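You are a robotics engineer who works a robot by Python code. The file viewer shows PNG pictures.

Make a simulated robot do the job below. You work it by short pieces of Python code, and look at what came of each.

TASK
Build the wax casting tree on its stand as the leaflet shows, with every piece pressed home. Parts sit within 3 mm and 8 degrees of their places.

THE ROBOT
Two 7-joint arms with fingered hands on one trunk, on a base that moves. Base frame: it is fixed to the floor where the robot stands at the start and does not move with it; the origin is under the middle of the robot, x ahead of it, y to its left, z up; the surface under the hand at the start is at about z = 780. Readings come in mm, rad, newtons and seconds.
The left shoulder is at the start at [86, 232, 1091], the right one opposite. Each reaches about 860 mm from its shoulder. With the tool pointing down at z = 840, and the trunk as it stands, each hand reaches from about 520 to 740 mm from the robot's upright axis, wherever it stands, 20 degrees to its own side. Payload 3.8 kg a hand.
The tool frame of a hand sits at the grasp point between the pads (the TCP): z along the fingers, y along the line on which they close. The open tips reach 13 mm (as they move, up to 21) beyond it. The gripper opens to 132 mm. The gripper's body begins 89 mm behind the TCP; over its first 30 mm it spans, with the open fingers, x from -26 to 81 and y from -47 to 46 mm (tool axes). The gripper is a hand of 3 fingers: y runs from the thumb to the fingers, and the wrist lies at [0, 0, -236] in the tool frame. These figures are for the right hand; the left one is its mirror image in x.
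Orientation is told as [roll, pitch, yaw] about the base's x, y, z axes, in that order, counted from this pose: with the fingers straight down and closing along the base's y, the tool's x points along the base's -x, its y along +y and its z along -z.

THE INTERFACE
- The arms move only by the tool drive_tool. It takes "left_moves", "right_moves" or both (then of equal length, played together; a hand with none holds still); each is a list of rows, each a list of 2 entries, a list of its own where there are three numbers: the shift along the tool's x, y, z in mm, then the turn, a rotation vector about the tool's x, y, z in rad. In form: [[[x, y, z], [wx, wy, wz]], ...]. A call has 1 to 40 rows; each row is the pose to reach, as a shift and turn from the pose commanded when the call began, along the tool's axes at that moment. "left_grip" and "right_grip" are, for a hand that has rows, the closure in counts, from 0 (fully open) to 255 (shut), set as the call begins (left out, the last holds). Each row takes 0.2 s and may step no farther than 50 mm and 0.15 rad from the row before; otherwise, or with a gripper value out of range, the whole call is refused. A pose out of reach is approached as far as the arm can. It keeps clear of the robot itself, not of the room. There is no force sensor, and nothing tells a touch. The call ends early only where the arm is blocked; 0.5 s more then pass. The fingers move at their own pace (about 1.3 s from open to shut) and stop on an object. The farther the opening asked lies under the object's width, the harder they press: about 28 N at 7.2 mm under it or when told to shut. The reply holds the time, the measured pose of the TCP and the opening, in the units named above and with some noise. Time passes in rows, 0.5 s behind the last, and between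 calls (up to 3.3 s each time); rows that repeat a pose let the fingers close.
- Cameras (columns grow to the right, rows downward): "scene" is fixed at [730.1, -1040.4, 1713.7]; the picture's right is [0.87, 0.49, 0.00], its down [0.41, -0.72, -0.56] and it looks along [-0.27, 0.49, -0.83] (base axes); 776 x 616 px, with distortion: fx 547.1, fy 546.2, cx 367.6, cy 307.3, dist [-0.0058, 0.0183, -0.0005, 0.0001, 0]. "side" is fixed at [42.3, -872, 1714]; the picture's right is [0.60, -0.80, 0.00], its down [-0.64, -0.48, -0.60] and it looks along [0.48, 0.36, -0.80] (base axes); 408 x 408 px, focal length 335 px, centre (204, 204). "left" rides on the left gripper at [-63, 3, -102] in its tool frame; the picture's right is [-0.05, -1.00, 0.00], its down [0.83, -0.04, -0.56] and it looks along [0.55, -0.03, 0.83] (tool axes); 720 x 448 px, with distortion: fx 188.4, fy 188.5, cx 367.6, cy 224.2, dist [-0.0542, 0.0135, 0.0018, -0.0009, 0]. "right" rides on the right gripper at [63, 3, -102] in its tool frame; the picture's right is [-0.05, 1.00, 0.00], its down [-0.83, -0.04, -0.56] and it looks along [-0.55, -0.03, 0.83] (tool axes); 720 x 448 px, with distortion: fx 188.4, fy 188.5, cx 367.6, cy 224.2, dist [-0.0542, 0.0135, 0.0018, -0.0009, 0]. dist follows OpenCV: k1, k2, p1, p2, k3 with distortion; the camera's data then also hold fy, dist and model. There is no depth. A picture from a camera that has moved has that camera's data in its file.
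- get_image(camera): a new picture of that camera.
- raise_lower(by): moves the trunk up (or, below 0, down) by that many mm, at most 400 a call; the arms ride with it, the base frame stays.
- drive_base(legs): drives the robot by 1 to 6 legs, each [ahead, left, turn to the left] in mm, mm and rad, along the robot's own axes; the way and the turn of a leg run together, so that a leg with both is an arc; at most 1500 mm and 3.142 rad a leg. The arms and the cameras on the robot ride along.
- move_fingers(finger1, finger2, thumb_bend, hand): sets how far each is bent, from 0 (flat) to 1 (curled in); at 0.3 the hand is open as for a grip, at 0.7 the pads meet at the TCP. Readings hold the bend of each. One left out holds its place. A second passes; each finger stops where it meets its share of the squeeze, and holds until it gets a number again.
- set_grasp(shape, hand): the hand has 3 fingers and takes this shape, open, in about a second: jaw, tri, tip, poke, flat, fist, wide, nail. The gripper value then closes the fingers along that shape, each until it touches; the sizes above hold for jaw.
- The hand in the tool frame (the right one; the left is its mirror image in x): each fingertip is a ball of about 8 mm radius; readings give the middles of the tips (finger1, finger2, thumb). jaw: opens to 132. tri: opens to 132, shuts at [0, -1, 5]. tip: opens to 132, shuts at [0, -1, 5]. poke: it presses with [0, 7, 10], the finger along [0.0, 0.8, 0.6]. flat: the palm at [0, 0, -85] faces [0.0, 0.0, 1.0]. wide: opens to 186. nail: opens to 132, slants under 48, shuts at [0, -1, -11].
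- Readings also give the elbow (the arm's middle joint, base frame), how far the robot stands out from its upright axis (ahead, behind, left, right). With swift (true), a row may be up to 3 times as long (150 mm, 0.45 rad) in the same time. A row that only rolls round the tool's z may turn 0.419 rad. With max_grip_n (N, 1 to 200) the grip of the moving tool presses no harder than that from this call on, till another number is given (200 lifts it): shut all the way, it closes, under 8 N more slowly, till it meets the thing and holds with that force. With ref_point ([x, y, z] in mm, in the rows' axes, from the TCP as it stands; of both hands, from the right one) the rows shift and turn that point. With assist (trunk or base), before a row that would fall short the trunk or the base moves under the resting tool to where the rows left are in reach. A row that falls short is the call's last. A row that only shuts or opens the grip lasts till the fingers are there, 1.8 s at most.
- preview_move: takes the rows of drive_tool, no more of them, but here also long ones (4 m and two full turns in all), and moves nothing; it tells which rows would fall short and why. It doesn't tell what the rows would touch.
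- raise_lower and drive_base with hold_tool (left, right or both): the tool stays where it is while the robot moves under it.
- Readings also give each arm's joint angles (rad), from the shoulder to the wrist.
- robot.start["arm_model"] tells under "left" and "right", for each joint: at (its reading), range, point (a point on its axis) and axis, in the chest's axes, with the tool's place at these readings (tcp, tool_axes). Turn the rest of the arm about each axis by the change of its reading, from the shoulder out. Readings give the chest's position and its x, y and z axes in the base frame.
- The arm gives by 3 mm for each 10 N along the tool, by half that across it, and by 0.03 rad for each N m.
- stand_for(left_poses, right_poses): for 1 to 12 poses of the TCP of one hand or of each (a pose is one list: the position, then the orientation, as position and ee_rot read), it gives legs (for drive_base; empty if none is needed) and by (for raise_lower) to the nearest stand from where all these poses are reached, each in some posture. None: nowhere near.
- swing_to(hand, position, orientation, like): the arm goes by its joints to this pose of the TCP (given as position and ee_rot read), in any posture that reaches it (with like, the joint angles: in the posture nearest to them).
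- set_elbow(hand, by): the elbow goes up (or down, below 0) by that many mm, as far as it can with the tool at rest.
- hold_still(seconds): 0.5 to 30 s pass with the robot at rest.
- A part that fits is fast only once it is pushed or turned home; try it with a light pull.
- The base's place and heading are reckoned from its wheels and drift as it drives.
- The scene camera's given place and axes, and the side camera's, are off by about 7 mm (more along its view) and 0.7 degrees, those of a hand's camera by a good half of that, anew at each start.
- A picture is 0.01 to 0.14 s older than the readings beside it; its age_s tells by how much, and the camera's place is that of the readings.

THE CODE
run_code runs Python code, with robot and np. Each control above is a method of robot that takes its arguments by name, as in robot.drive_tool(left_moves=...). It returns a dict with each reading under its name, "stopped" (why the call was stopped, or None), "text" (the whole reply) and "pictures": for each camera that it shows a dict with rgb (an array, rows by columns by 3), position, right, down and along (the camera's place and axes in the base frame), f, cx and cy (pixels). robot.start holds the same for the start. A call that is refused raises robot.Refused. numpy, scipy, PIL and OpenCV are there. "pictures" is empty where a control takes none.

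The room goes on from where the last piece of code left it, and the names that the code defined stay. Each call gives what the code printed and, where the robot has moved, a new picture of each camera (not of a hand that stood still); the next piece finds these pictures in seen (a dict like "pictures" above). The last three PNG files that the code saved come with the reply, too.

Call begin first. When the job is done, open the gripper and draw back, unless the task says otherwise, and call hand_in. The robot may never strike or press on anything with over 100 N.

Request:
begin()

```text
The code runs in /workdir/runs/start0.
time_s: 0.0
left_position: [431.5, -85.6, 1091.2]
left_ee_rot: [0.001, 0.001, 0.003]
left_opening: 131.9
left_shape: jaw
left_bend: [0.3, 0.3, 0.3]
left_fingertips: [[-11.8, 73.7, 4.9], [12.5, 74.5, 5.1], [0.2, -75.0, 4.3]]
left_joint angles: [2.503, 0.52, -1.237, 1.328, -1.124, 1.808, -0.126]
left_elbow: [371.9, 197.0, 1244.1]
right_position: [274.0, -427.5, 1010.6]
right_ee_rot: [-0.002, 0.001, 0.0]
right_opening: 132.0
right_shape: jaw
right_bend: [0.3, 0.3, 0.3]
right_fingertips: [[11.5, 73.7, 5.7], [-11.6, 73.6, 5.3], [0.1, -74.7, 3.6]]
right_joint angles: [-0.515, 1.574, 1.534, 2.187, -1.127, 1.969, 2.194]
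right_elbow: [40.5, -560.9, 1120.3]
trunk travel left (down, up): [-375.0, 107.0]
robot x, y, heading: [0.4, -3.4, -0.001]
stands out: [519.0, 280.0, 296.0, 633.0]
chest position: [40.9, 0.2, 1074.0]
chest axes: [[0.8929, 0.0, -0.4503], [0.0, 1.0, 0.0], [0.4503, 0.0, 0.8929]]
at 0 s; pictures: scene, right, left, side
```

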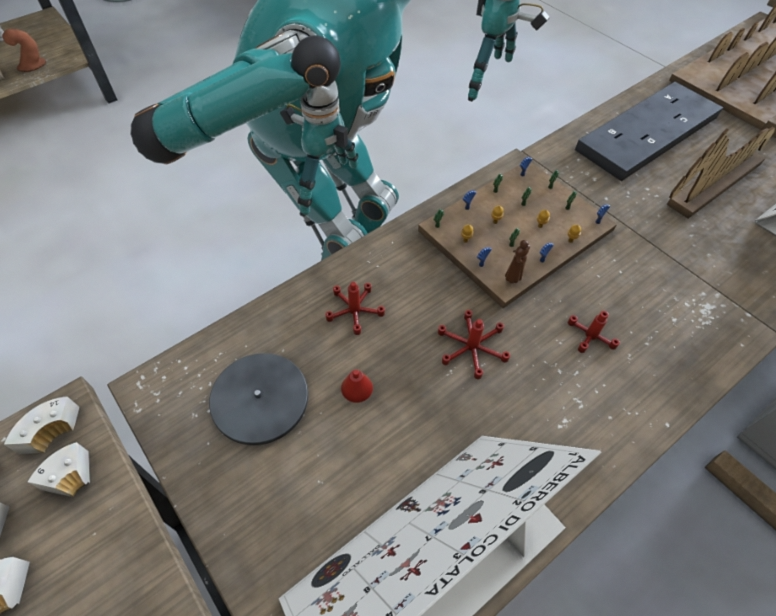

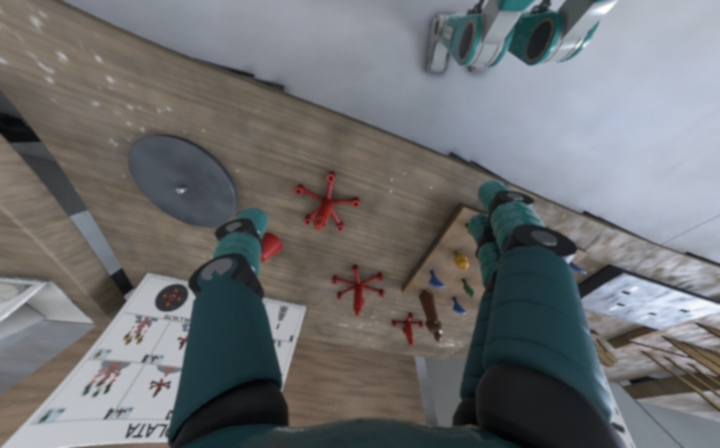

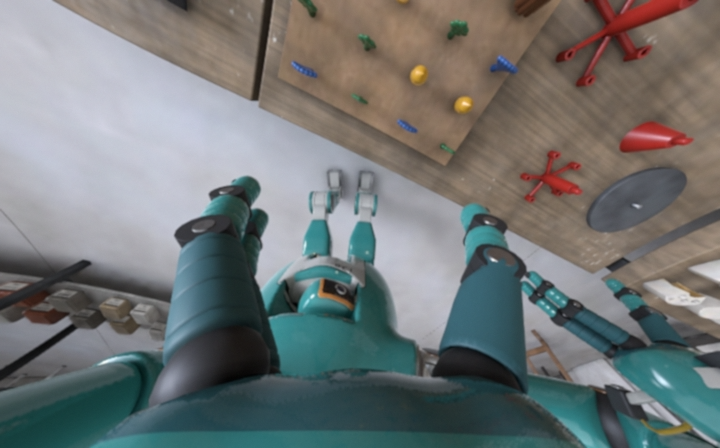

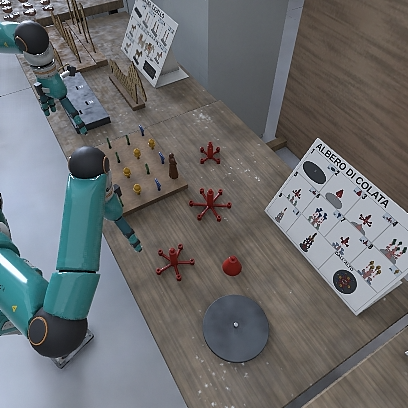

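```python
import numpy as np, cv2
from PIL import Image
print(robot.start.keys())
P=robot.start['pictures']
for k,v in P.items():
    print(k,{a:(b if a!='rgb' else b.shape) for a,b in v.items()})
print(robot.start['arm_model'])
def crop(img,box,s,name,rot=0):
    x0,y0,x1,y1=box
    c=img[max(0,y0):y1,max(0,x0):x1]
    c=cv2.resize(c,None,fx=s,fy=s,interpolation=cv2.INTER_CUBIC)
    if rot: c=np.rot90(c,rot)
    Image.fromarray(np.ascontiguousarray(c)).save(name)
crop(P['scene']['rgb'],(270,420,620,616),4,'a.png',2)
crop(P['scene']['rgb'],(300,130,640,420),4,'b.png')
crop(P['side']['rgb'],(255,125,408,325),6,'c.png')
```

```text
dict_keys(['stopped', 'text', 'time_s', 'left_position', 'left_ee_rot', 'left_opening', 'left_shape', 'left_bend', 'left_fingertips', 'left_joint angles', 'left_elbow', 'right_position', 'right_ee_rot', 'right_opening', 'right_shape', 'right_bend', 'right_fingertips', 'right_joint angles', 'right_elbow', 'trunk travel left (down, up)', 'robot x, y, heading', 'stands out', 'chest position', 'chest axes', 'pictures', 'arm_model'])
scene {'position': array([  730.1, -1040.4,  1713.7]), 'right': array([0.8712, 0.491 , 0.    ]), 'down': array([ 0.4074, -0.7228, -0.5581]), 'along': array([-0.274 ,  0.4862, -0.8297]), 'f': 547.1, 'cx': 367.6, 'cy': 307.3, 'fy': 546.2, 'dist': array([-0.0058,  0.0183, -0.0005,  0.0001,  0.    ]), 'model': 'radial', 'age_s': 0.062, 'rgb': (616, 776, 3)}
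right {'position': array([ 210.2, -422.6, 1111.4]), 'right': array([ 0.0516,  0.9987, -0.0012]), 'down': array([ 0.8315, -0.0423,  0.5539]), 'along': array([ 0.5531, -0.0295, -0.8325]), 'f': 188.4, 'cx': 367.6, 'cy': 224.2, 'fy': 188.5, 'dist': array([-0.0542,  0.0135,  0.0018, -0.0009,  0.    ]), 'model': 'radial', 'age_s': 0.046, 'rgb': (448, 720, 3)}
left {'position': array([ 494.3,  -81.7, 1193.5]), 'right': array([ 0.0522, -0.9987,  0.0014]), 'down': array([-0.8308, -0.0426,  0.555 ]), 'along': array([-0.5542, -0.0301, -0.8318]), 'f': 188.4, 'cx': 367.6, 'cy': 224.2, 'fy': 188.5, 'dist': array([-0.0542,  0.0135,  0.0018, -0.0009,  0.    ]), 'model': 'radial', 'age_s': 0.033, 'rgb': (448, 720, 3)}
side {'position': array([  42.3, -872. , 1714. ]), 'right': array([ 0.5968, -0.8024,  0.    ]), 'down': array([-0.6405, -0.4765, -0.6022]), 'along': array([ 0.4832,  0.3594, -0.7983]), 'f': 335.0, 'cx': 204.0, 'cy': 204.0, 'age_s': 0.079, 'rgb': (408, 408, 3)}
{'left': {'at': [2.50245, 0.52081, -1.23657, 1.32802, -1.12486, 1.80834, -0.12619], 'range': [[-1.15192, 2.96706], [-0.40143, 2.56563], [-2.56563, 2.56563], [0.03491, 2.51327], [-2.86234, 2.86234], [-2.00713, 2.00713], [-3.00197, 3.00197]], 'point': [[20.0, 173.9, 0.0], [32.2, 232.0, 35.1], [88.5, 229.9, 113.7], [215.7, 195.7, 299.4], [233.8, 110.2, 347.5], [234.6, -84.8, 401.4], [259.4, -84.8, 352.3]], 'axis': [[0.0, -0.9553, -0.2955], [-0.8026, -0.1763, 0.5699], [-0.582, 0.0222, -0.8129], [0.801, -0.1563, -0.5778], [-0.0041, 0.9639, -0.2663], [0.8856, 0.1272, 0.4468], [-0.4505, 0.0006, 0.8928]], 'slides': [False, False, False, False, False, False, False], 'tcp': [341.1, -84.9, 190.4], 'tool_axes': [[-0.8928, -0.0014, -0.4505], [-0.001, 1.0, -0.0011], [0.4505, -0.0006, -0.8928]]}, 'right': {'at': [-0.51487, 1.57446,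 1.53397, 2.18637, -1.12783, 1.96838, 2.19458], 'range': [[-1.15192, 2.96706], [-0.40143, 2.56563], [-2.56563, 2.56563], [0.03491, 2.51327], [-2.86234, 2.86234], [-2.00713, 2.00713], [-3.00197, 3.00197]], 'point': [[20.0, -173.9, 0.0], [10.0, -242.1, 2.5], [-3.9, -337.8, 6.4], [-21.5, -562.1, 40.9], [30.6, -535.2, 121.6], [130.4, -426.0, 259.6], [155.2, -426.0, 210.5]], 'axis': [[0.0, -0.9553, 0.2955], [-0.8703, 0.1455, 0.4705], [-0.1438, -0.9888, 0.0398], [-0.8524, 0.1442, 0.5026], [0.4935, 0.5397, 0.682], [-0.5215, 0.8112, -0.2646], [0.4507, -0.0014, -0.8927]], 'slides': [False, False, False, False, False, False, False], 'tcp': [237.0, -426.3, 48.6], 'tool_axes': [[-0.8927, -0.0008, -0.4507], [-0.0001, 1.0, -0.0016], [0.4507, -0.0014, -0.8927]]}}
at 0 s; pictures: a.png, b.png, c.png
```

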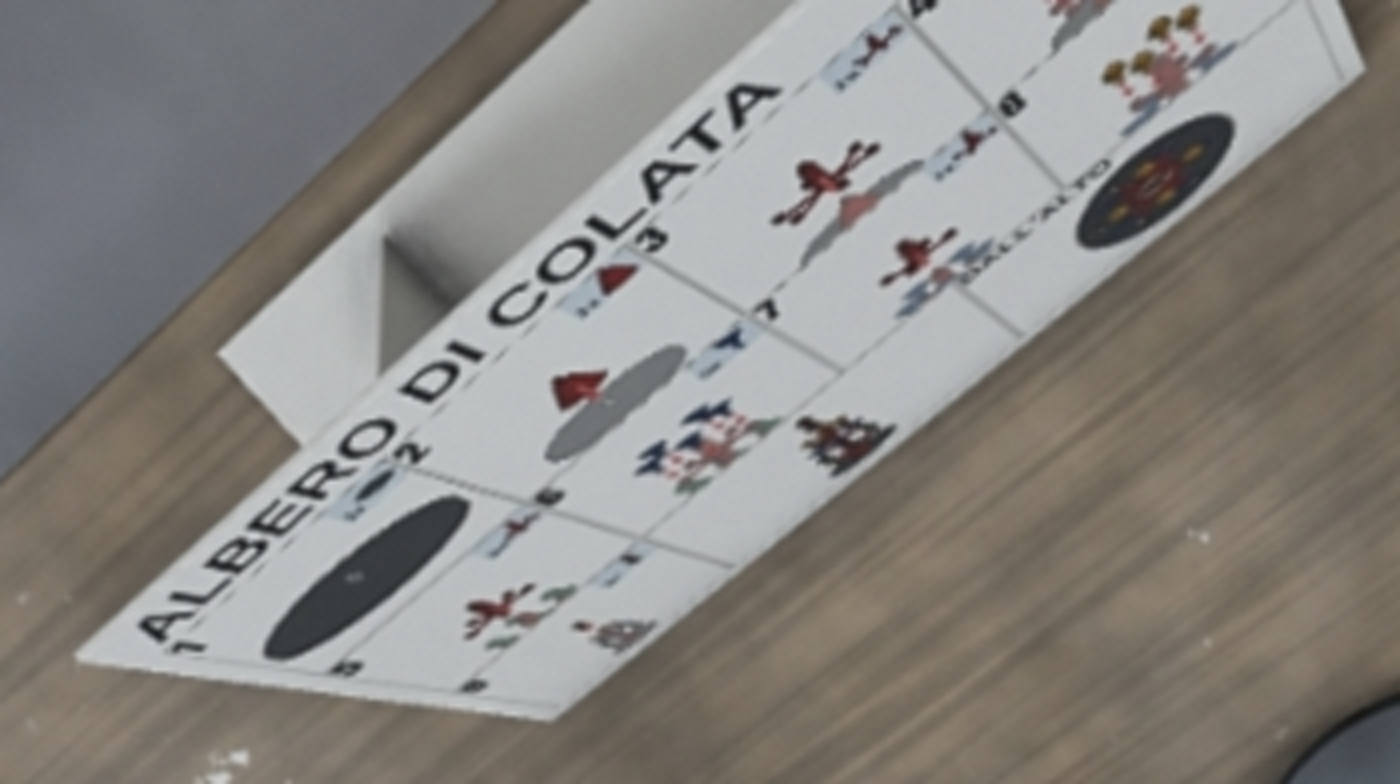

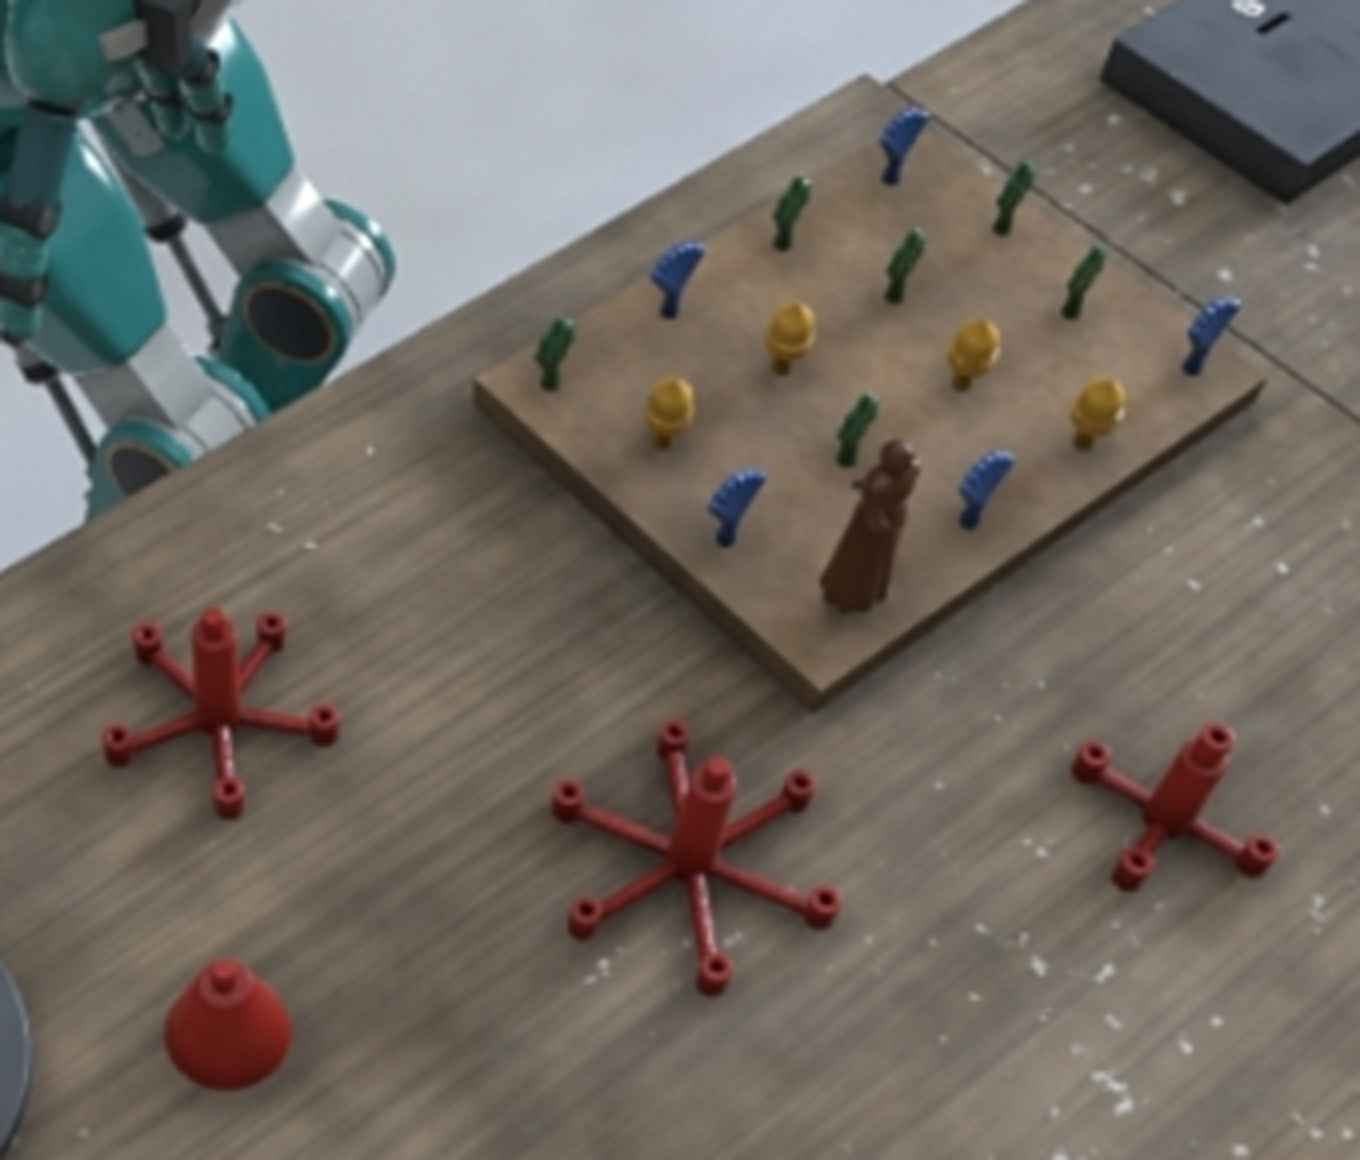

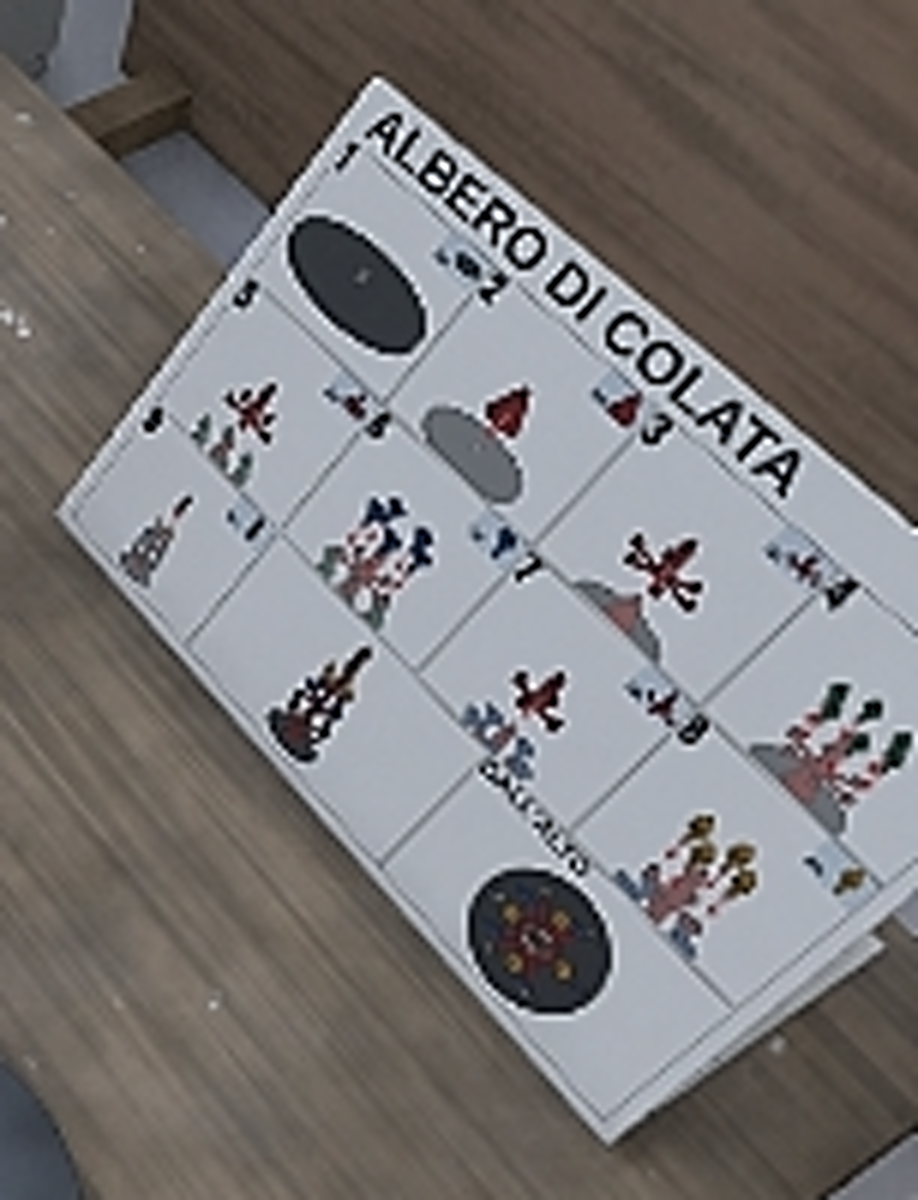

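```python
import time
from scipy.spatial.transform import Rotation as Rot
def Kd(c):
    K=np.array([[c['f'],0,c['cx']],[0,c.get('fy',c['f']),c['cy']],[0,0,1.]])
    d=np.array(c.get('dist',np.zeros(5)),float)
    return K,d
def camR(c): return np.array([c['right'],c['down'],c['along']],float).T
def ray(c,uv):
    K,d=Kd(c)
    p=cv2.undistortPointsIter(np.array([[uv]],float),K,d,None,None,(cv2.TERM_CRITERIA_COUNT|cv2.TERM_CRITERIA_EPS,100,1e-9))[0,0]
    v=camR(c)@np.array([p[0],p[1],1.]); return v/np.linalg.norm(v)
def onz(c,uv,z):
    v=ray(c,uv); o=np.array(c['position'],float); return o+v*(z-o[2])/v[2]
def proj(c,X):
    K,d=Kd(c); X=np.atleast_2d(np.array(X,float))
    Xc=(X-np.array(c['position']))@camR(c)
    return cv2.projectPoints(Xc,np.zeros(3),np.zeros(3),K,d)[0][:,0,:]
def tri(obs):
    A=np.zeros((3,3));b=np.zeros(3)
    for c,uv in obs:
        v=ray(c,uv);M=np.eye(3)-np.outer(v,v);A+=M;b+=M@np.array(c['position'])
    X=np.linalg.solve(A,b)
    return X,[np.round(proj(c,X)[0]-np.array(uv),1) for c,uv in obs]
np.set_printoptions(precision=2,suppress=True,linewidth=160)
S=P['scene'];D=P['side'];Rr=P['right'];L=P['left']
print('stand pin',tri([(S,(257.5,393)),(D,(236,324)),(Rr,(181,189))]))
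print('cone top',tri([(S,(356,373)),(D,(232.5,258)),(L,(688,141))]))
print('sp5 top',tri([(S,(353.5,285)),(D,(173.5,250))]))
print('sp6 top',tri([(S,(479,323)),(D,(211,192))]))
print('sp4 top',tri([(S,(604,314)),(D,(210,142))]))
for n,uv in dict(tA=(108,385),tB=(516,149),tC=(775,332),tD=(500,600),trayA=(419,226),trayB=(504,303),trayC=(616,226),leafBL=(482,436),leafBR=(279,598)).items():
    print(n,onz(S,uv,780))
print('leaf TL',tri([(S,(601,451)),(D,(318,138))]))
print('leaf BL',tri([(S,(482,436)),(D,(264.5,210.5))]))
print('leaf BR',tri([(S,(279,598)),(D,(356.5,315))]))
```

```text
stand pin (array([ 329.92, -770.05,  791.31]), [array([-7.2, -0.9]), array([ 1. , -1.4]), array([6.9, 2.3])])
cone top (array([ 475.89, -660.01,  831.35]), [array([-7.6, -2.6]), array([ 1.5, -2.3]), array([-2.9, -4.6])])
sp5 top (array([ 386.93, -496.99,  830.18]), [array([-2. ,  2.5]), array([-1.2, -1.8])])
sp6 top (array([ 639.83, -453.34,  824.47]), [array([-2. ,  2.6]), array([-1. , -1.6])])
sp4 top (array([ 845.05, -302.86,  815.52]), [array([-0.6,  0.9]), array([-0.3, -0.5])])
tA [  83.54 -886.25  780.  ]
tB [512.42 118.16 780.  ]
tC [1157.69 -147.05  780.  ]
tD [ 858.56 -860.55  780.  ]
trayA [ 413.98 -240.18  780.  ]
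trayB [ 662.28 -345.42  780.  ]
trayC [806.36 -19.19 780.  ]
leafBL [ 734.32 -633.94  780.  ]
leafBR [  565.91 -1022.52   780.  ]
leaf TL (array([ 874.83, -684.78, 1019.7 ]), [array([-1.5,  1.9]), array([-0.6, -0.9])])
leaf BL (array([ 733.66, -623.93,  748.54]), [array([-1.2,  1.5]), array([-0.6, -0.8])])
leaf BR (array([  561.65, -1025.31,   760.42]), [array([-1.6,  1.7]), array([-1. , -0.9])])
at 0 s; pictures: none, as the robot has not moved
```

```python
R0=np.diag([-1.,1,-1])
def Rof(e): return Rot.from_euler('xyz',e).as_matrix()@R0
def eof(R): return Rot.from_matrix(R@R0.T).as_euler('xyz')
def Rz(a): return Rot.from_euler('z',a).as_matrix()
def Ry(a): return Rot.from_euler('y',a).as_matrix()
def Rx(a): return Rot.from_euler('x',a).as_matrix()
rad=np.radians; deg=np.degrees
ST={'r':robot.start}
def upd(r):
    ST['r']=r
    if r.get('stopped'): print('STOPPED:',r['stopped'])
    return r
def pose(h,r=None):
    r=r or ST['r']; return np.array(r[h+'_position'],float),Rof(r[h+'_ee_rot'])
def rows_to(p0,R0_,wps,step=40,rstep=0.12):
    rows=[];pa,Ra=p0,R0_
    for pb,Rb in wps:
        pb=np.array(pb,float)
        rv=Rot.from_matrix(Ra.T@Rb).as_rotvec()
        n=int(max(1,np.ceil(np.linalg.norm(pb-pa)/step),np.ceil(np.linalg.norm(rv)/rstep)))
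        for i in range(1,n+1):
            p=pa+(pb-pa)*i/n; R=Ra@Rot.from_rotvec(rv*i/n).as_matrix()
            rows.append([(R0_.T@(p-p0)).tolist(),Rot.from_matrix(R0_.T@R).as_rotvec().tolist()])
        pa,Ra=pb,Rb
    return rows
def status(h=None):
    r=ST['r']
    for hh in ([h] if h else ['left','right']):
        print(hh,np.array(r[hh+'_position']),'rot deg',deg(r[hh+'_ee_rot']),'open',r[hh+'_opening'],'q',np.array(r[hh+'_joint angles']),'elb',np.array(r[hh+'_elbow']))
    print('t',r['time_s'],'base',r['robot x, y, heading'],'chest',r['chest position'],'trunk',r['trunk travel left (down, up)'],'out',r['stands out'])
TH=rad(-23.1)
U=np.array([np.cos(TH),np.sin(TH),0]);V=np.array([-np.sin(TH),np.cos(TH),0]);Z=np.array([0,0,1.])
def uv(u,v,z): return U*u+V*v+Z*z
def touv(p): return np.array([p@U,p@V,p[2]])
r=upd(robot.drive_base(legs=[[0,0,float(TH)],[0,-280,0]]))
print(r['text'])
```

```text
time_s: 4.1
left_position: [254.6, -504.0, 1091.3]
left_ee_rot: [0.001, 0.002, -0.401]
left_opening: 131.9
left_shape: jaw
left_bend: [0.3, 0.3, 0.3]
left_fingertips: [[-11.8, 73.7, 4.9], [12.5, 74.5, 5.1], [0.2, -75.0, 4.3]]
left_joint angles: [2.503, 0.52, -1.237, 1.328, -1.124, 1.808, -0.126]
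left_elbow: [306.3, -222.0, 1245.1]
right_position: [-22.6, -758.4, 1010.3]
right_ee_rot: [0.001, 0.001, -0.399]
right_opening: 132.0
right_shape: jaw
right_bend: [0.3, 0.3, 0.3]
right_fingertips: [[11.5, 73.7, 5.7], [-11.6, 73.6, 5.3], [0.1, -74.7, 3.6]]
right_joint angles: [-0.515, 1.574, 1.534, 2.187, -1.127, 1.969, 2.194]
right_elbow: [-290.5, -791.8, 1120.4]
trunk travel left (down, up): [-375.0, 107.0]
robot x, y, heading: [-108.0, -256.7, -0.395]
stands out: [519.0, 280.0, 295.0, 634.0]
chest position: [-72.2, -273.6, 1074.3]
chest axes: [[0.8225, -0.3474, -0.4503], [0.3896, 0.921, 0.0011], [0.4143, -0.1764, 0.8929]]
at 4 s; pictures: scene, right, left, side
```

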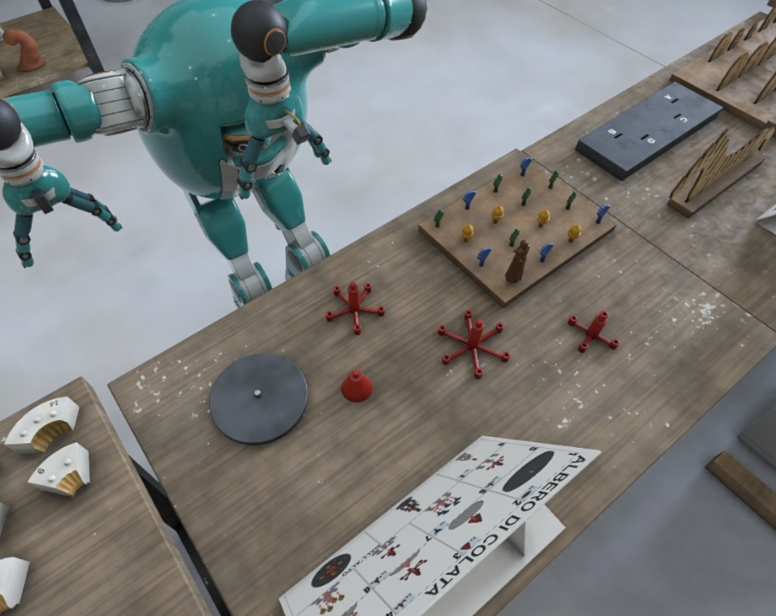

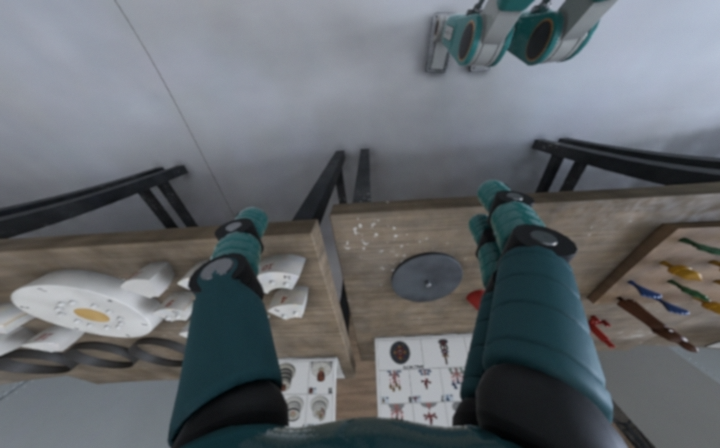

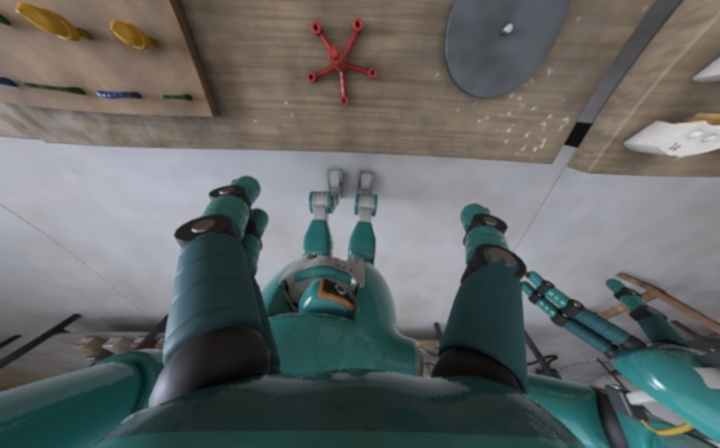

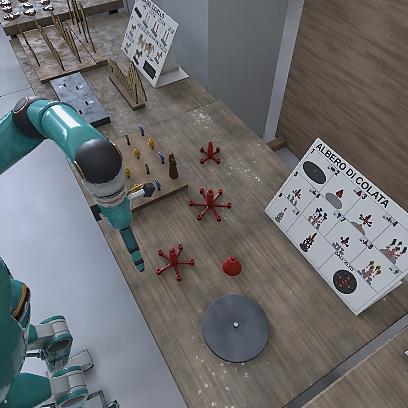

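```python
from scipy.optimize import least_squares
AM=robot.start['arm_model']
def fk_chest(h,q):
    m=AM[h]; R=np.eye(3); t=np.zeros(3); pts=[]
    for i in range(7):
        a=np.array(m['axis'][i]);p=np.array(m['point'][i])
        pts.append(R@p+t)
        Ri=Rot.from_rotvec(a/np.linalg.norm(a)*(q[i]-m['at'][i])).as_matrix()
        t=R@(p-Ri@p)+t; R=R@Ri
    return R@np.array(m['tcp'])+t,R@np.array(m['tool_axes']).T,np.array(pts)
def chest(r=None):
    r=r or ST['r']; return np.array(r['chest position']),np.array(r['chest axes']).T
def fk(h,q,ch=None):
    c,C=ch or chest(); p,R,pts=fk_chest(h,q); return C@p+c,C@R,pts@C.T+c
for h in ['left','right']:
    p,R,pts=fk(h,ST['r'][h+'_joint angles']); print(h,p,pose(h)[0],deg(eof(R)),pts[3])
def ik(h,p,R,q0=None,ch=None,w=0.3):
    m=AM[h];rg=np.array(m['range']);mid=rg.mean(1);half=(rg[:,1]-rg[:,0])/2
    q0=np.array(ST['r'][h+'_joint angles'] if q0 is None else q0)
    def f(q):
        pp,RR,_=fk(h,q,ch)
        return np.r_[pp-p,200*Rot.from_matrix(R.T@RR).as_rotvec(),w*((q-mid)/half)**3*3]
    s=least_squares(f,np.clip(q0,rg[:,0]+.03,rg[:,1]-.03),bounds=(rg[:,0]+.02,rg[:,1]-.02))
    return s.x,np.linalg.norm(s.fun[:6]),np.minimum(s.x-rg[:,0],rg[:,1]-s.x).min()
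def RT(roll=0,pitch=0,yaw=0): return Rz(TH+rad(yaw))@Ry(rad(pitch))@Rx(rad(roll))@R0
def P6(p,R): return [*map(float,p),*map(float,eof(R))]
ps=[P6(uv(900,v,950),RT(0,-85,0)) for v in (-400,-510,-610)]
print(robot.stand_for(left_poses=ps))
```

```text
left [ 253.67 -504.03 1090.55] [ 254.6 -504.  1091.3] [  0.05   0.01 -22.89] [ 305.3  -221.34 1244.82]
right [ -23.54 -756.91 1010.39] [ -22.6 -758.4 1010.3] [ -0.01   0.04 -22.83] [-292.06 -791.   1119.81]
{'stopped': None, 'text': 'legs: [[150.0, -225.0, 0.0], [0.0, 0.0, -0.262]]\nby: 0.0', 'legs': [[150.0, -225.0, 0.0], [0.0, 0.0, -0.262]], 'by': 0.0, 'pictures': {}}
at 4 s; pictures: scene, side
```

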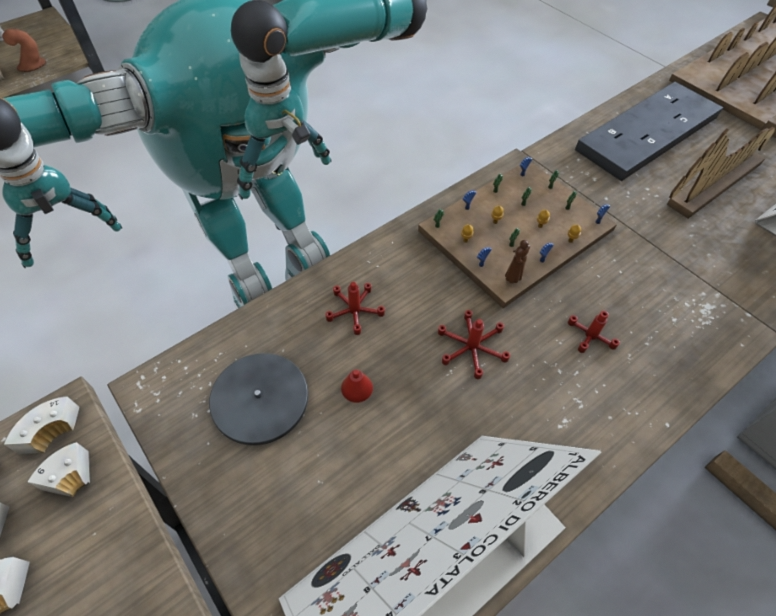

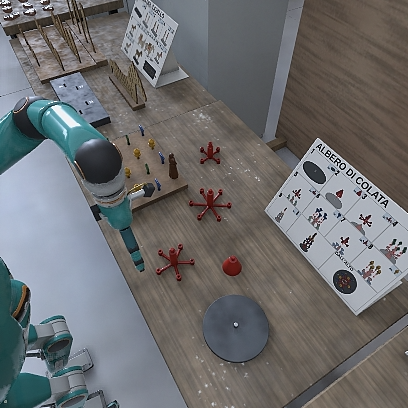

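```python
def go(h,p=None,R=None,grip=None,via=(),step=40,rstep=0.12,hold=0,**kw):
    p0,R0_=pose(h)
    p=p0 if p is None else np.array(p,float); R=R0_ if R is None else R
    rows=rows_to(p0,R0_,list(via)+[(p,R)],step,rstep)
    rows+= [rows[-1]]*hold
    assert len(rows)<=40,len(rows)
    a={h+'_moves':rows}
    if grip is not None: a[h+'_grip']=int(grip)
    r=upd(robot.drive_tool(**a,**kw))
    pe,Re=pose(h)
    e=np.linalg.norm(pe-p); er=deg(Rot.from_matrix(R.T@Re).magnitude())
    if e>3 or er>1.5: print('  short by',pe-p,er, r['text'][:300] if e>10 else '')
    return r
p,R=pose('right'); go('right',p+uv(30,40,80))
upd(robot.drive_base(legs=[[0,-300,0],[110,0,0]]))
status()
for v in (-400,-510,-610):
    print(ik('left',uv(900,v,950),RT(0,-85,0)))
p,R=pose('left'); print(touv(p))
print(robot.preview_move(left_moves=rows_to(p,R,[(uv(780,-450,1050),RT(0,-85,0))]))['text'])
```

```text
left [ 240.9 -822.4 1089.9] rot deg [ -0.06   0.11 -22.86] open 131.9 q [ 2.5   0.52 -1.24  1.33 -1.13  1.81 -0.13] elb [ 292.7 -541.7 1245. ]
right [    5.9 -1051.1  1091.5] rot deg [ -0.06   0.06 -22.75] open 132.0 q [-1.07  1.81  2.21  2.01 -1.    2.02  2.3 ] elb [ -250.4 -1116.5  1188.5]
t 9.7 base [-125.3, -577.6, -0.394] chest [-86.1, -592.8, 1075.2] trunk [-375.0, 106.0] out [520.0, 280.0, 296.0, 616.0]
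(array([ 2.45,  0.64, -2.55,  1.52, -2.84,  0.98,  1.  ]), np.float64(27.38813994027893), np.float64(0.020000000000000462))
(array([ 2.42,  0.45, -2.5 ,  1.42, -2.84,  1.03,  1.04]), np.float64(0.021849794707587838), np.float64(0.020000000000000462))
(array([ 2.25,  0.35, -2.13,  1.18, -2.8 ,  1.08,  0.67]), np.float64(0.006457349569588282), np.float64(0.05766873911128556))
[ 544.24 -661.95 1089.9 ]
every row is in reach
left fingertips at the last pose, as now bent (base frame): [[574.0, -653.0, 1063.0], [572.0, -653.0, 1039.0], [514.0, -790.0, 1051.0]]
at 10 s; pictures: scene, right, left, side
```

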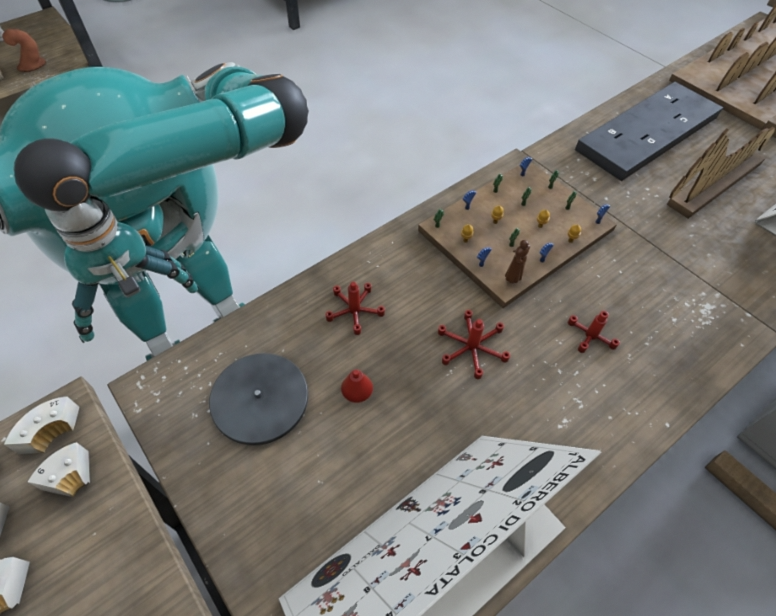

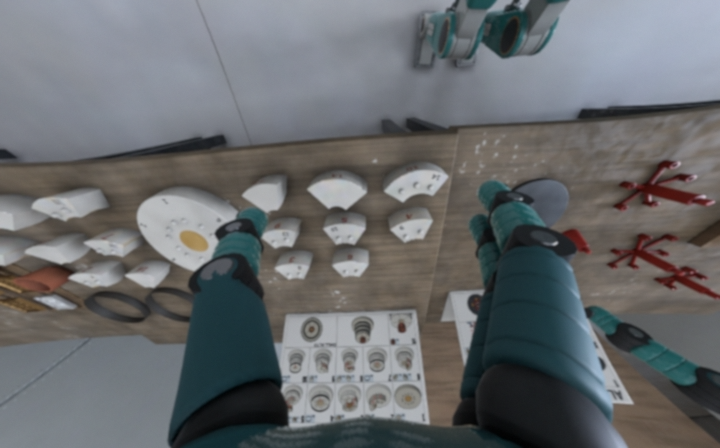

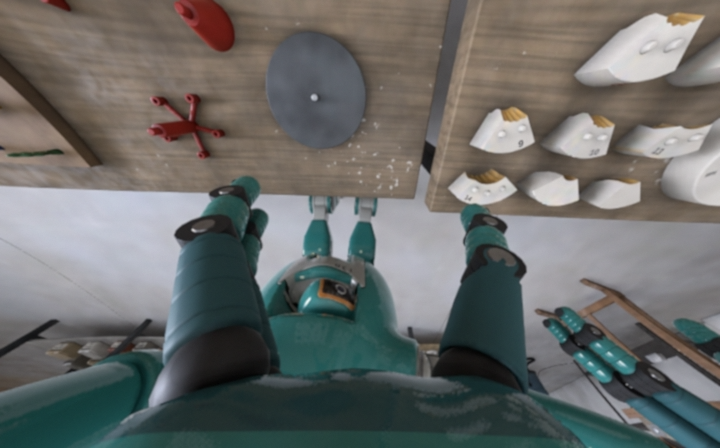

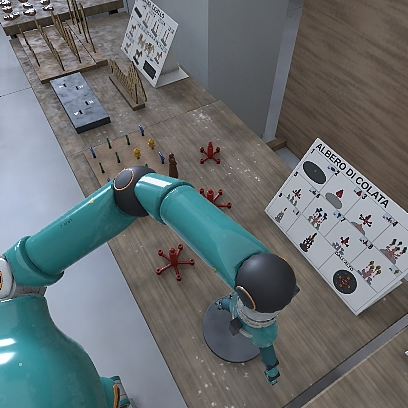

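```python
go('left',uv(780,-500,1050),RT(0,-85,0))
go('left',uv(860,-510,980),RT(0,-88,0))
status('left')
c=robot.get_image(camera='left')['pictures']['left']
crop(c['rgb'],(160,40,580,330),3,'a.png')
```

```text
short by [-2.99  1.03  0.7 ] 0.39907522680185636 
  short by [ 2.35 -0.18  2.7 ] 0.17084492530445272 
left [ 593.3 -806.7  982.7] rot deg [  1.72 -88.12 -24.92] open 131.9 q [ 2.52  0.51 -2.49  1.62 -2.86  1.17  1.05] elb [ 307.6 -534.9 1218.1]
t 14.2 base [-124.9, -577.7, -0.394] chest [-85.8, -592.8, 1071.7] trunk [-375.0, 106.0] out [767.0, 280.0, 297.0, 616.0]
at 14 s; pictures: scene, left, side, a.png
```

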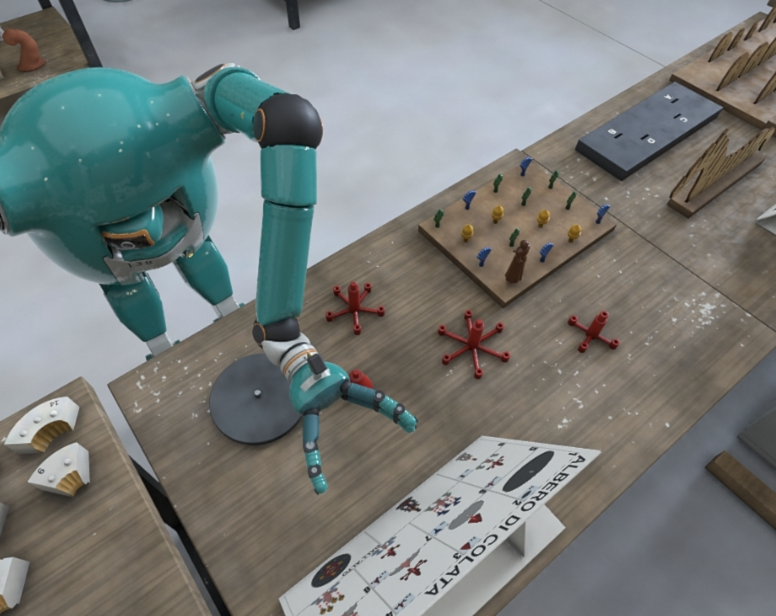

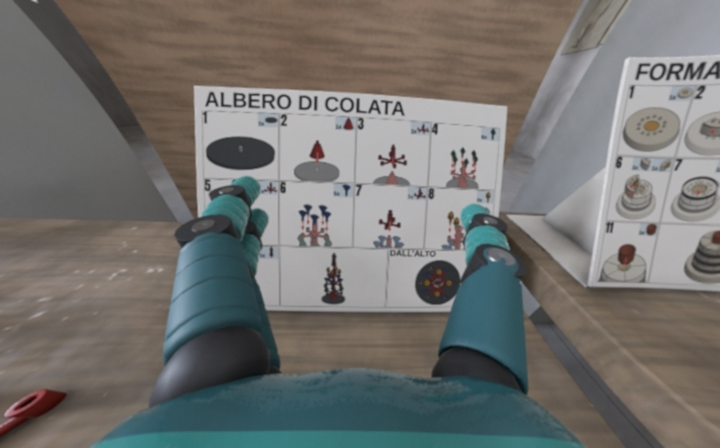

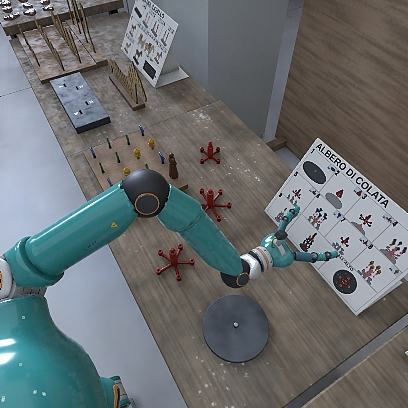

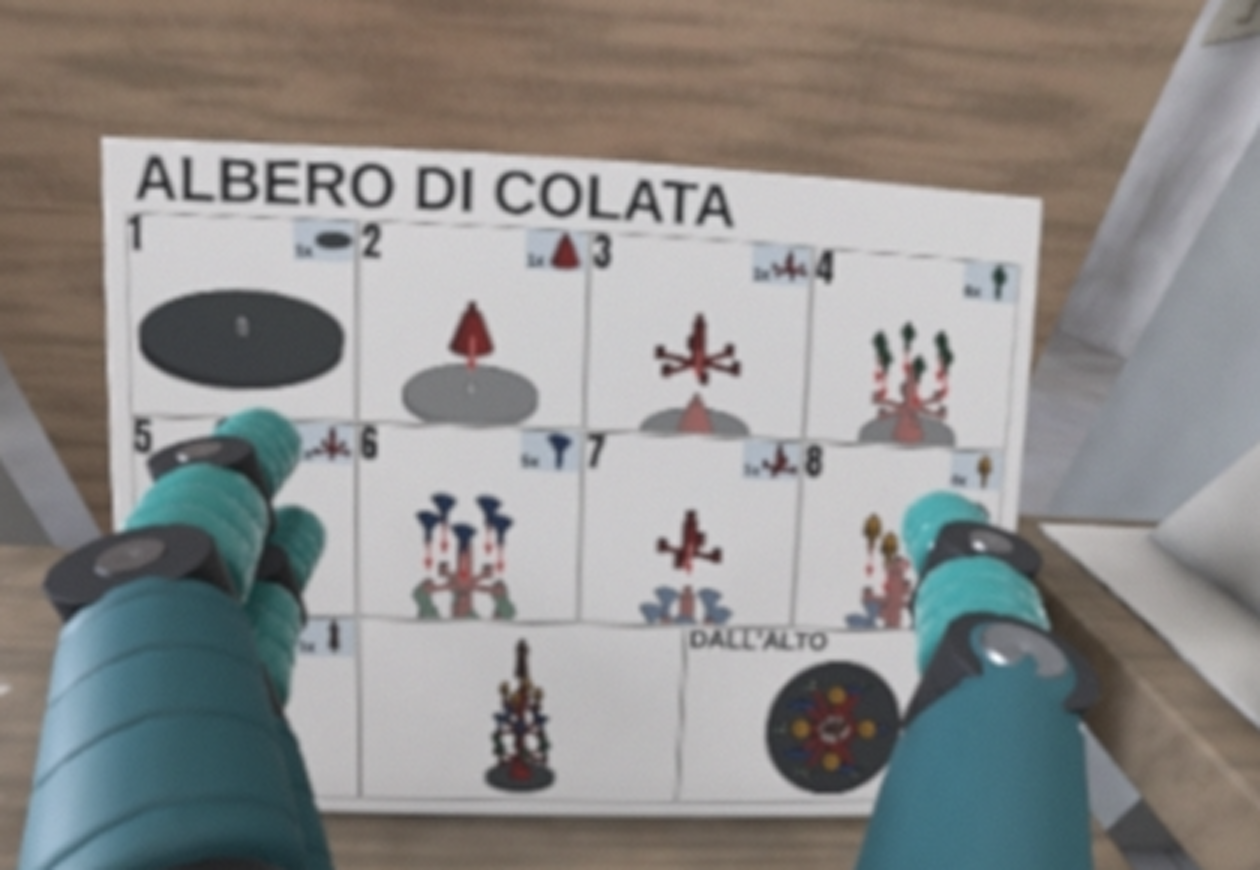

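```python
def snap(cam): 
    r=robot.get_image(camera=cam); return r['pictures'][cam]
LV=[c]
go('left',uv(860,-590,930),RT(0,-88,0),hold=2); c2=snap('left'); LV.append(c2)
go('left',uv(860,-430,930),RT(0,-88,0),hold=2); c3=snap('left'); LV.append(c3)
crop(c2['rgb'],(100,0,620,330),2.5,'a.png');crop(c3['rgb'],(100,0,620,330),2.5,'b.png')
status('left')
```

```text
short by [-30.34 -68.27  -1.5 ] 0.5430932040678284 time_s: 16.4
left_position: [592.0, -801.2, 928.5]
left_ee_rot: [0.144, -1.53, -0.542]
left_opening: 131.9
left_shape: jaw
left_bend: [0.3, 0.3, 0.3]
left_fingertips: [[-11.8, 73.7, 4.9], [12.5, 74.5, 5.1], [0.2, -75.0, 4.3]]
left_joint angles: [2.428, 0.419, -2.557, 1.574, -2.869, 1.215, 1.15]
left
left [ 592.  -801.2  928.5] rot deg [  8.25 -87.66 -31.05] open 131.9 q [ 2.43  0.42 -2.56  1.57 -2.87  1.22  1.15] elb [ 308.2 -556.1 1187.2]
t 16.4 base [-124.9, -577.8, -0.394] chest [-85.3, -593.1, 1074.7] trunk [-375.0, 106.0] out [763.0, 280.0, 302.0, 616.0]
at 16 s; pictures: scene, left, side, a.png, b.png
```

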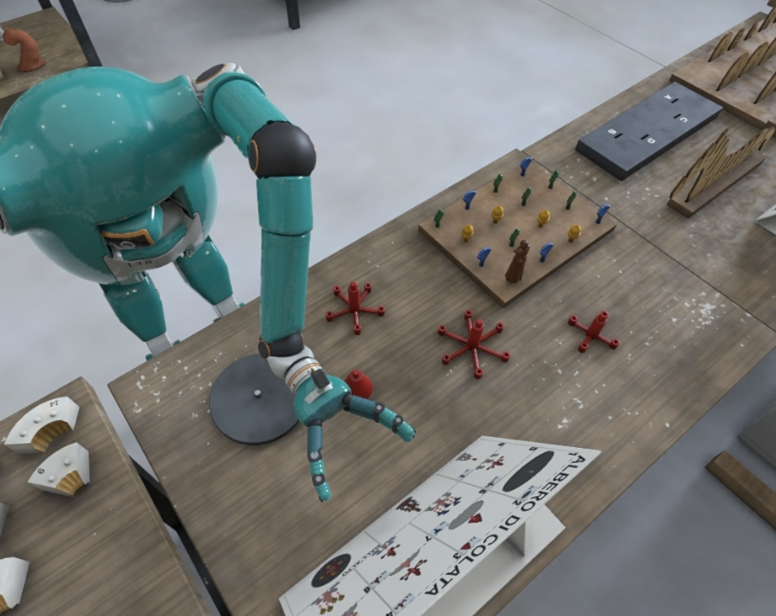

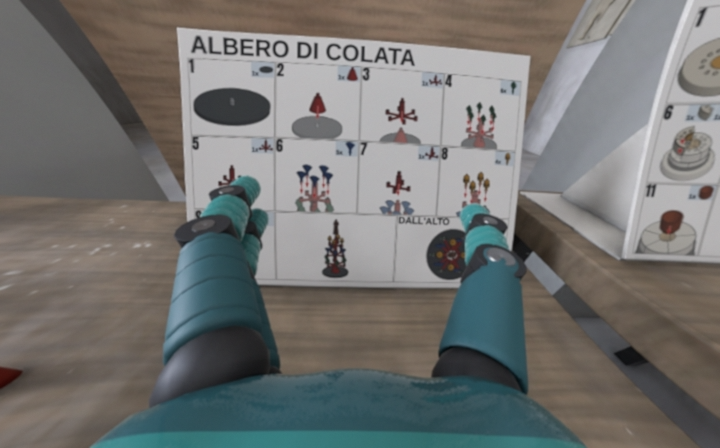

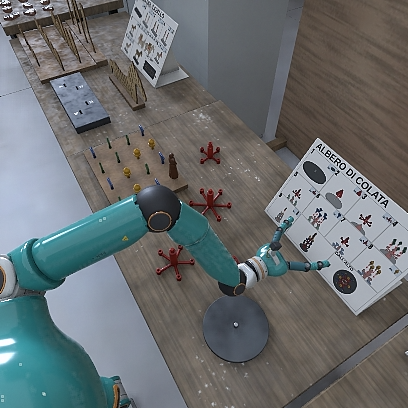

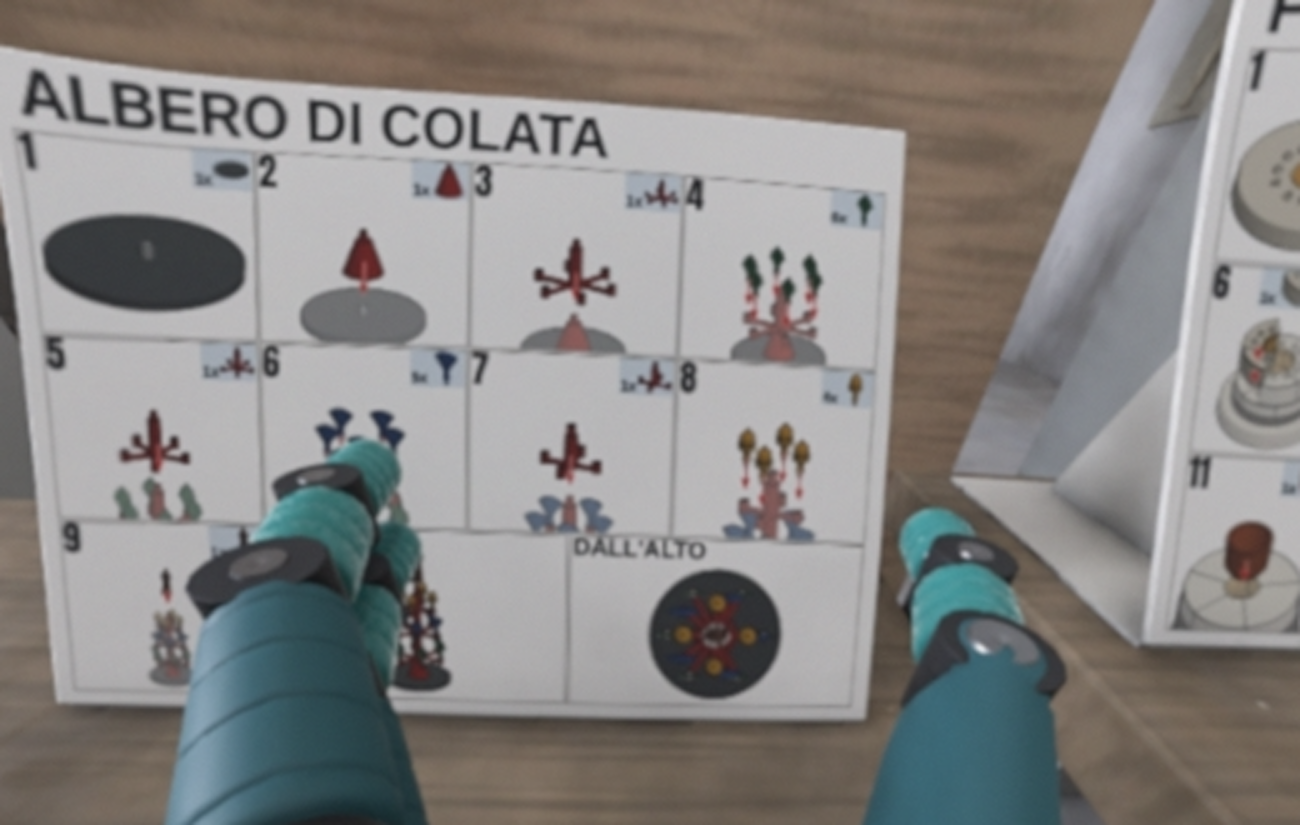

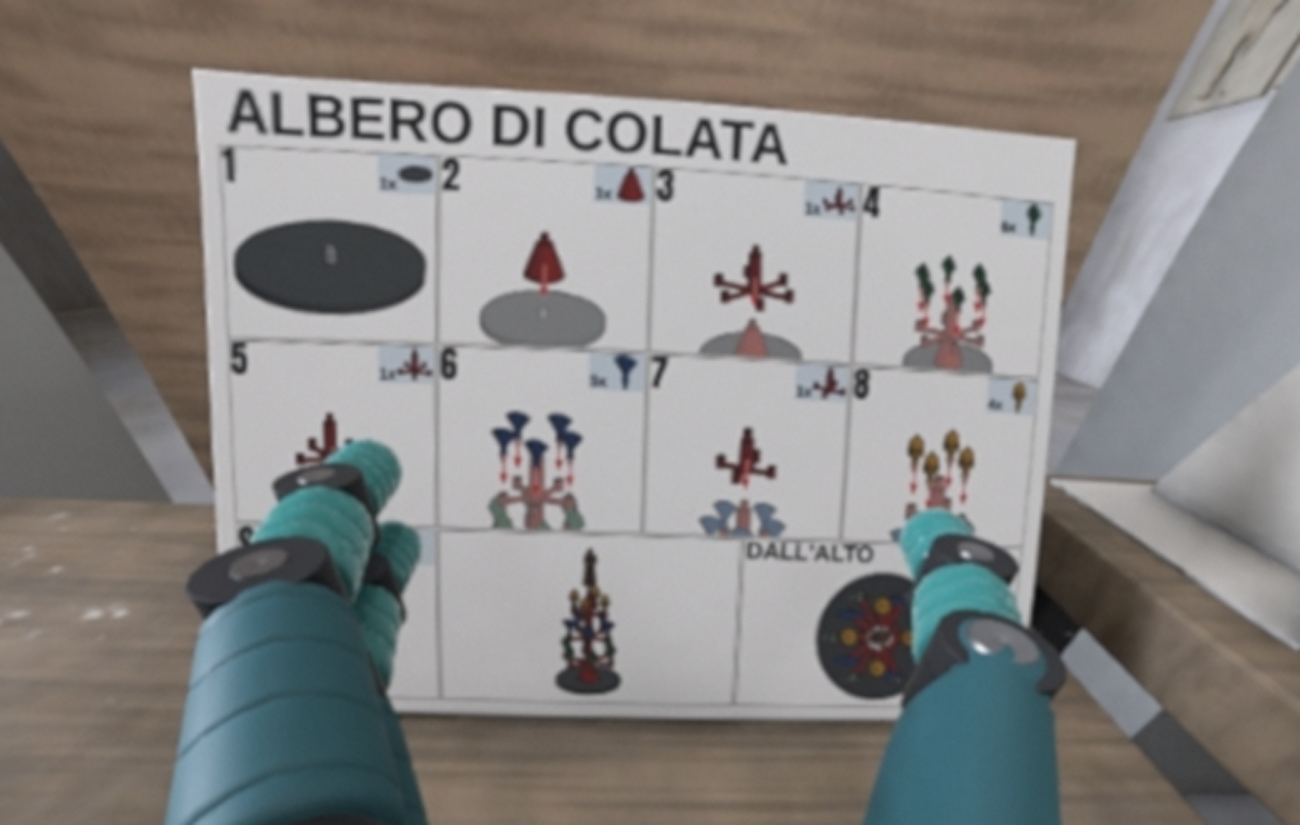

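```python
obs=[(0,0,1,(194.5,86)),(0,1,1,(507,106)),(1,1,1,(462,52)),(1,1,0,(446,287.3)),(1,0,0,(122.5,281)),(2,0,1,(177,27)),(2,1,1,(529.7,55.3))]
def lf(x):
    R=Rz(x[3]); ex=R@np.array([0,-1,0]); ey=R@np.array([np.sin(x[4]),0,np.cos(x[4])]); return x[:3],ex,ey
def f(x):
    o,ex,ey=lf(x); return np.concatenate([proj(LV[i],o+ex*a*x[5]+ey*b*x[6])[0]-np.array(q) for i,a,b,q in obs])
s=least_squares(f,[733,-624,770,TH,.55,436,300]); print(s.x,s.fun,deg(s.x[3:5]),touv(s.x[:3]))
LO,LX,LY=lf(s.x); LW,LH=s.x[5:7]; LN=np.cross(LX,LY); print(LN)
rng=np.random.default_rng(0)
def ik_multi(h,p,R,n=25,ch=None):
    rg=np.array(AM[h]['range']);out=[]
    for i in range(n):
        q,e,mg=ik(h,p,R,rng.uniform(rg[:,0],rg[:,1]),ch)
        if e<1 and not any(np.abs(q-o[0]).max()<0.3 for o in out): out.append((q,mg,fk(h,q,ch)[2][3]))
    return sorted(out,key=lambda o:-o[1])
for o in ik_multi('left',uv(900,-500,930),RT(0,-88,0)): print(o[0],round(o[1],2),touv(o[2]))
```

```text
[ 719.95 -616.61  790.2    -0.38    0.53  418.46  298.12] [-0.74  1.2  -0.66 -0.43 -0.33 -0.95  0.81 -0.2   0.28  0.23  0.18  1.66  0.43 -1.73] [-21.78  30.29] [ 904.14 -284.71  790.2 ]
[-0.8   0.32  0.5 ]
[ 2.04  0.69 -1.91  1.41 -0.05 -1.14 -2.53] 0.47 [ 518.83 -289.19 1093.14]
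[ 1.17  0.05 -0.09  1.39 -0.61 -0.65  2.22] 0.45 [ 407.71 -389.26  830.51]
[ 1.19  0.2  -0.28  1.39  2.55  0.74 -0.7 ] 0.31 [ 424.49 -349.05  841.45]
at 16 s; pictures: none, as the robot has not moved
```

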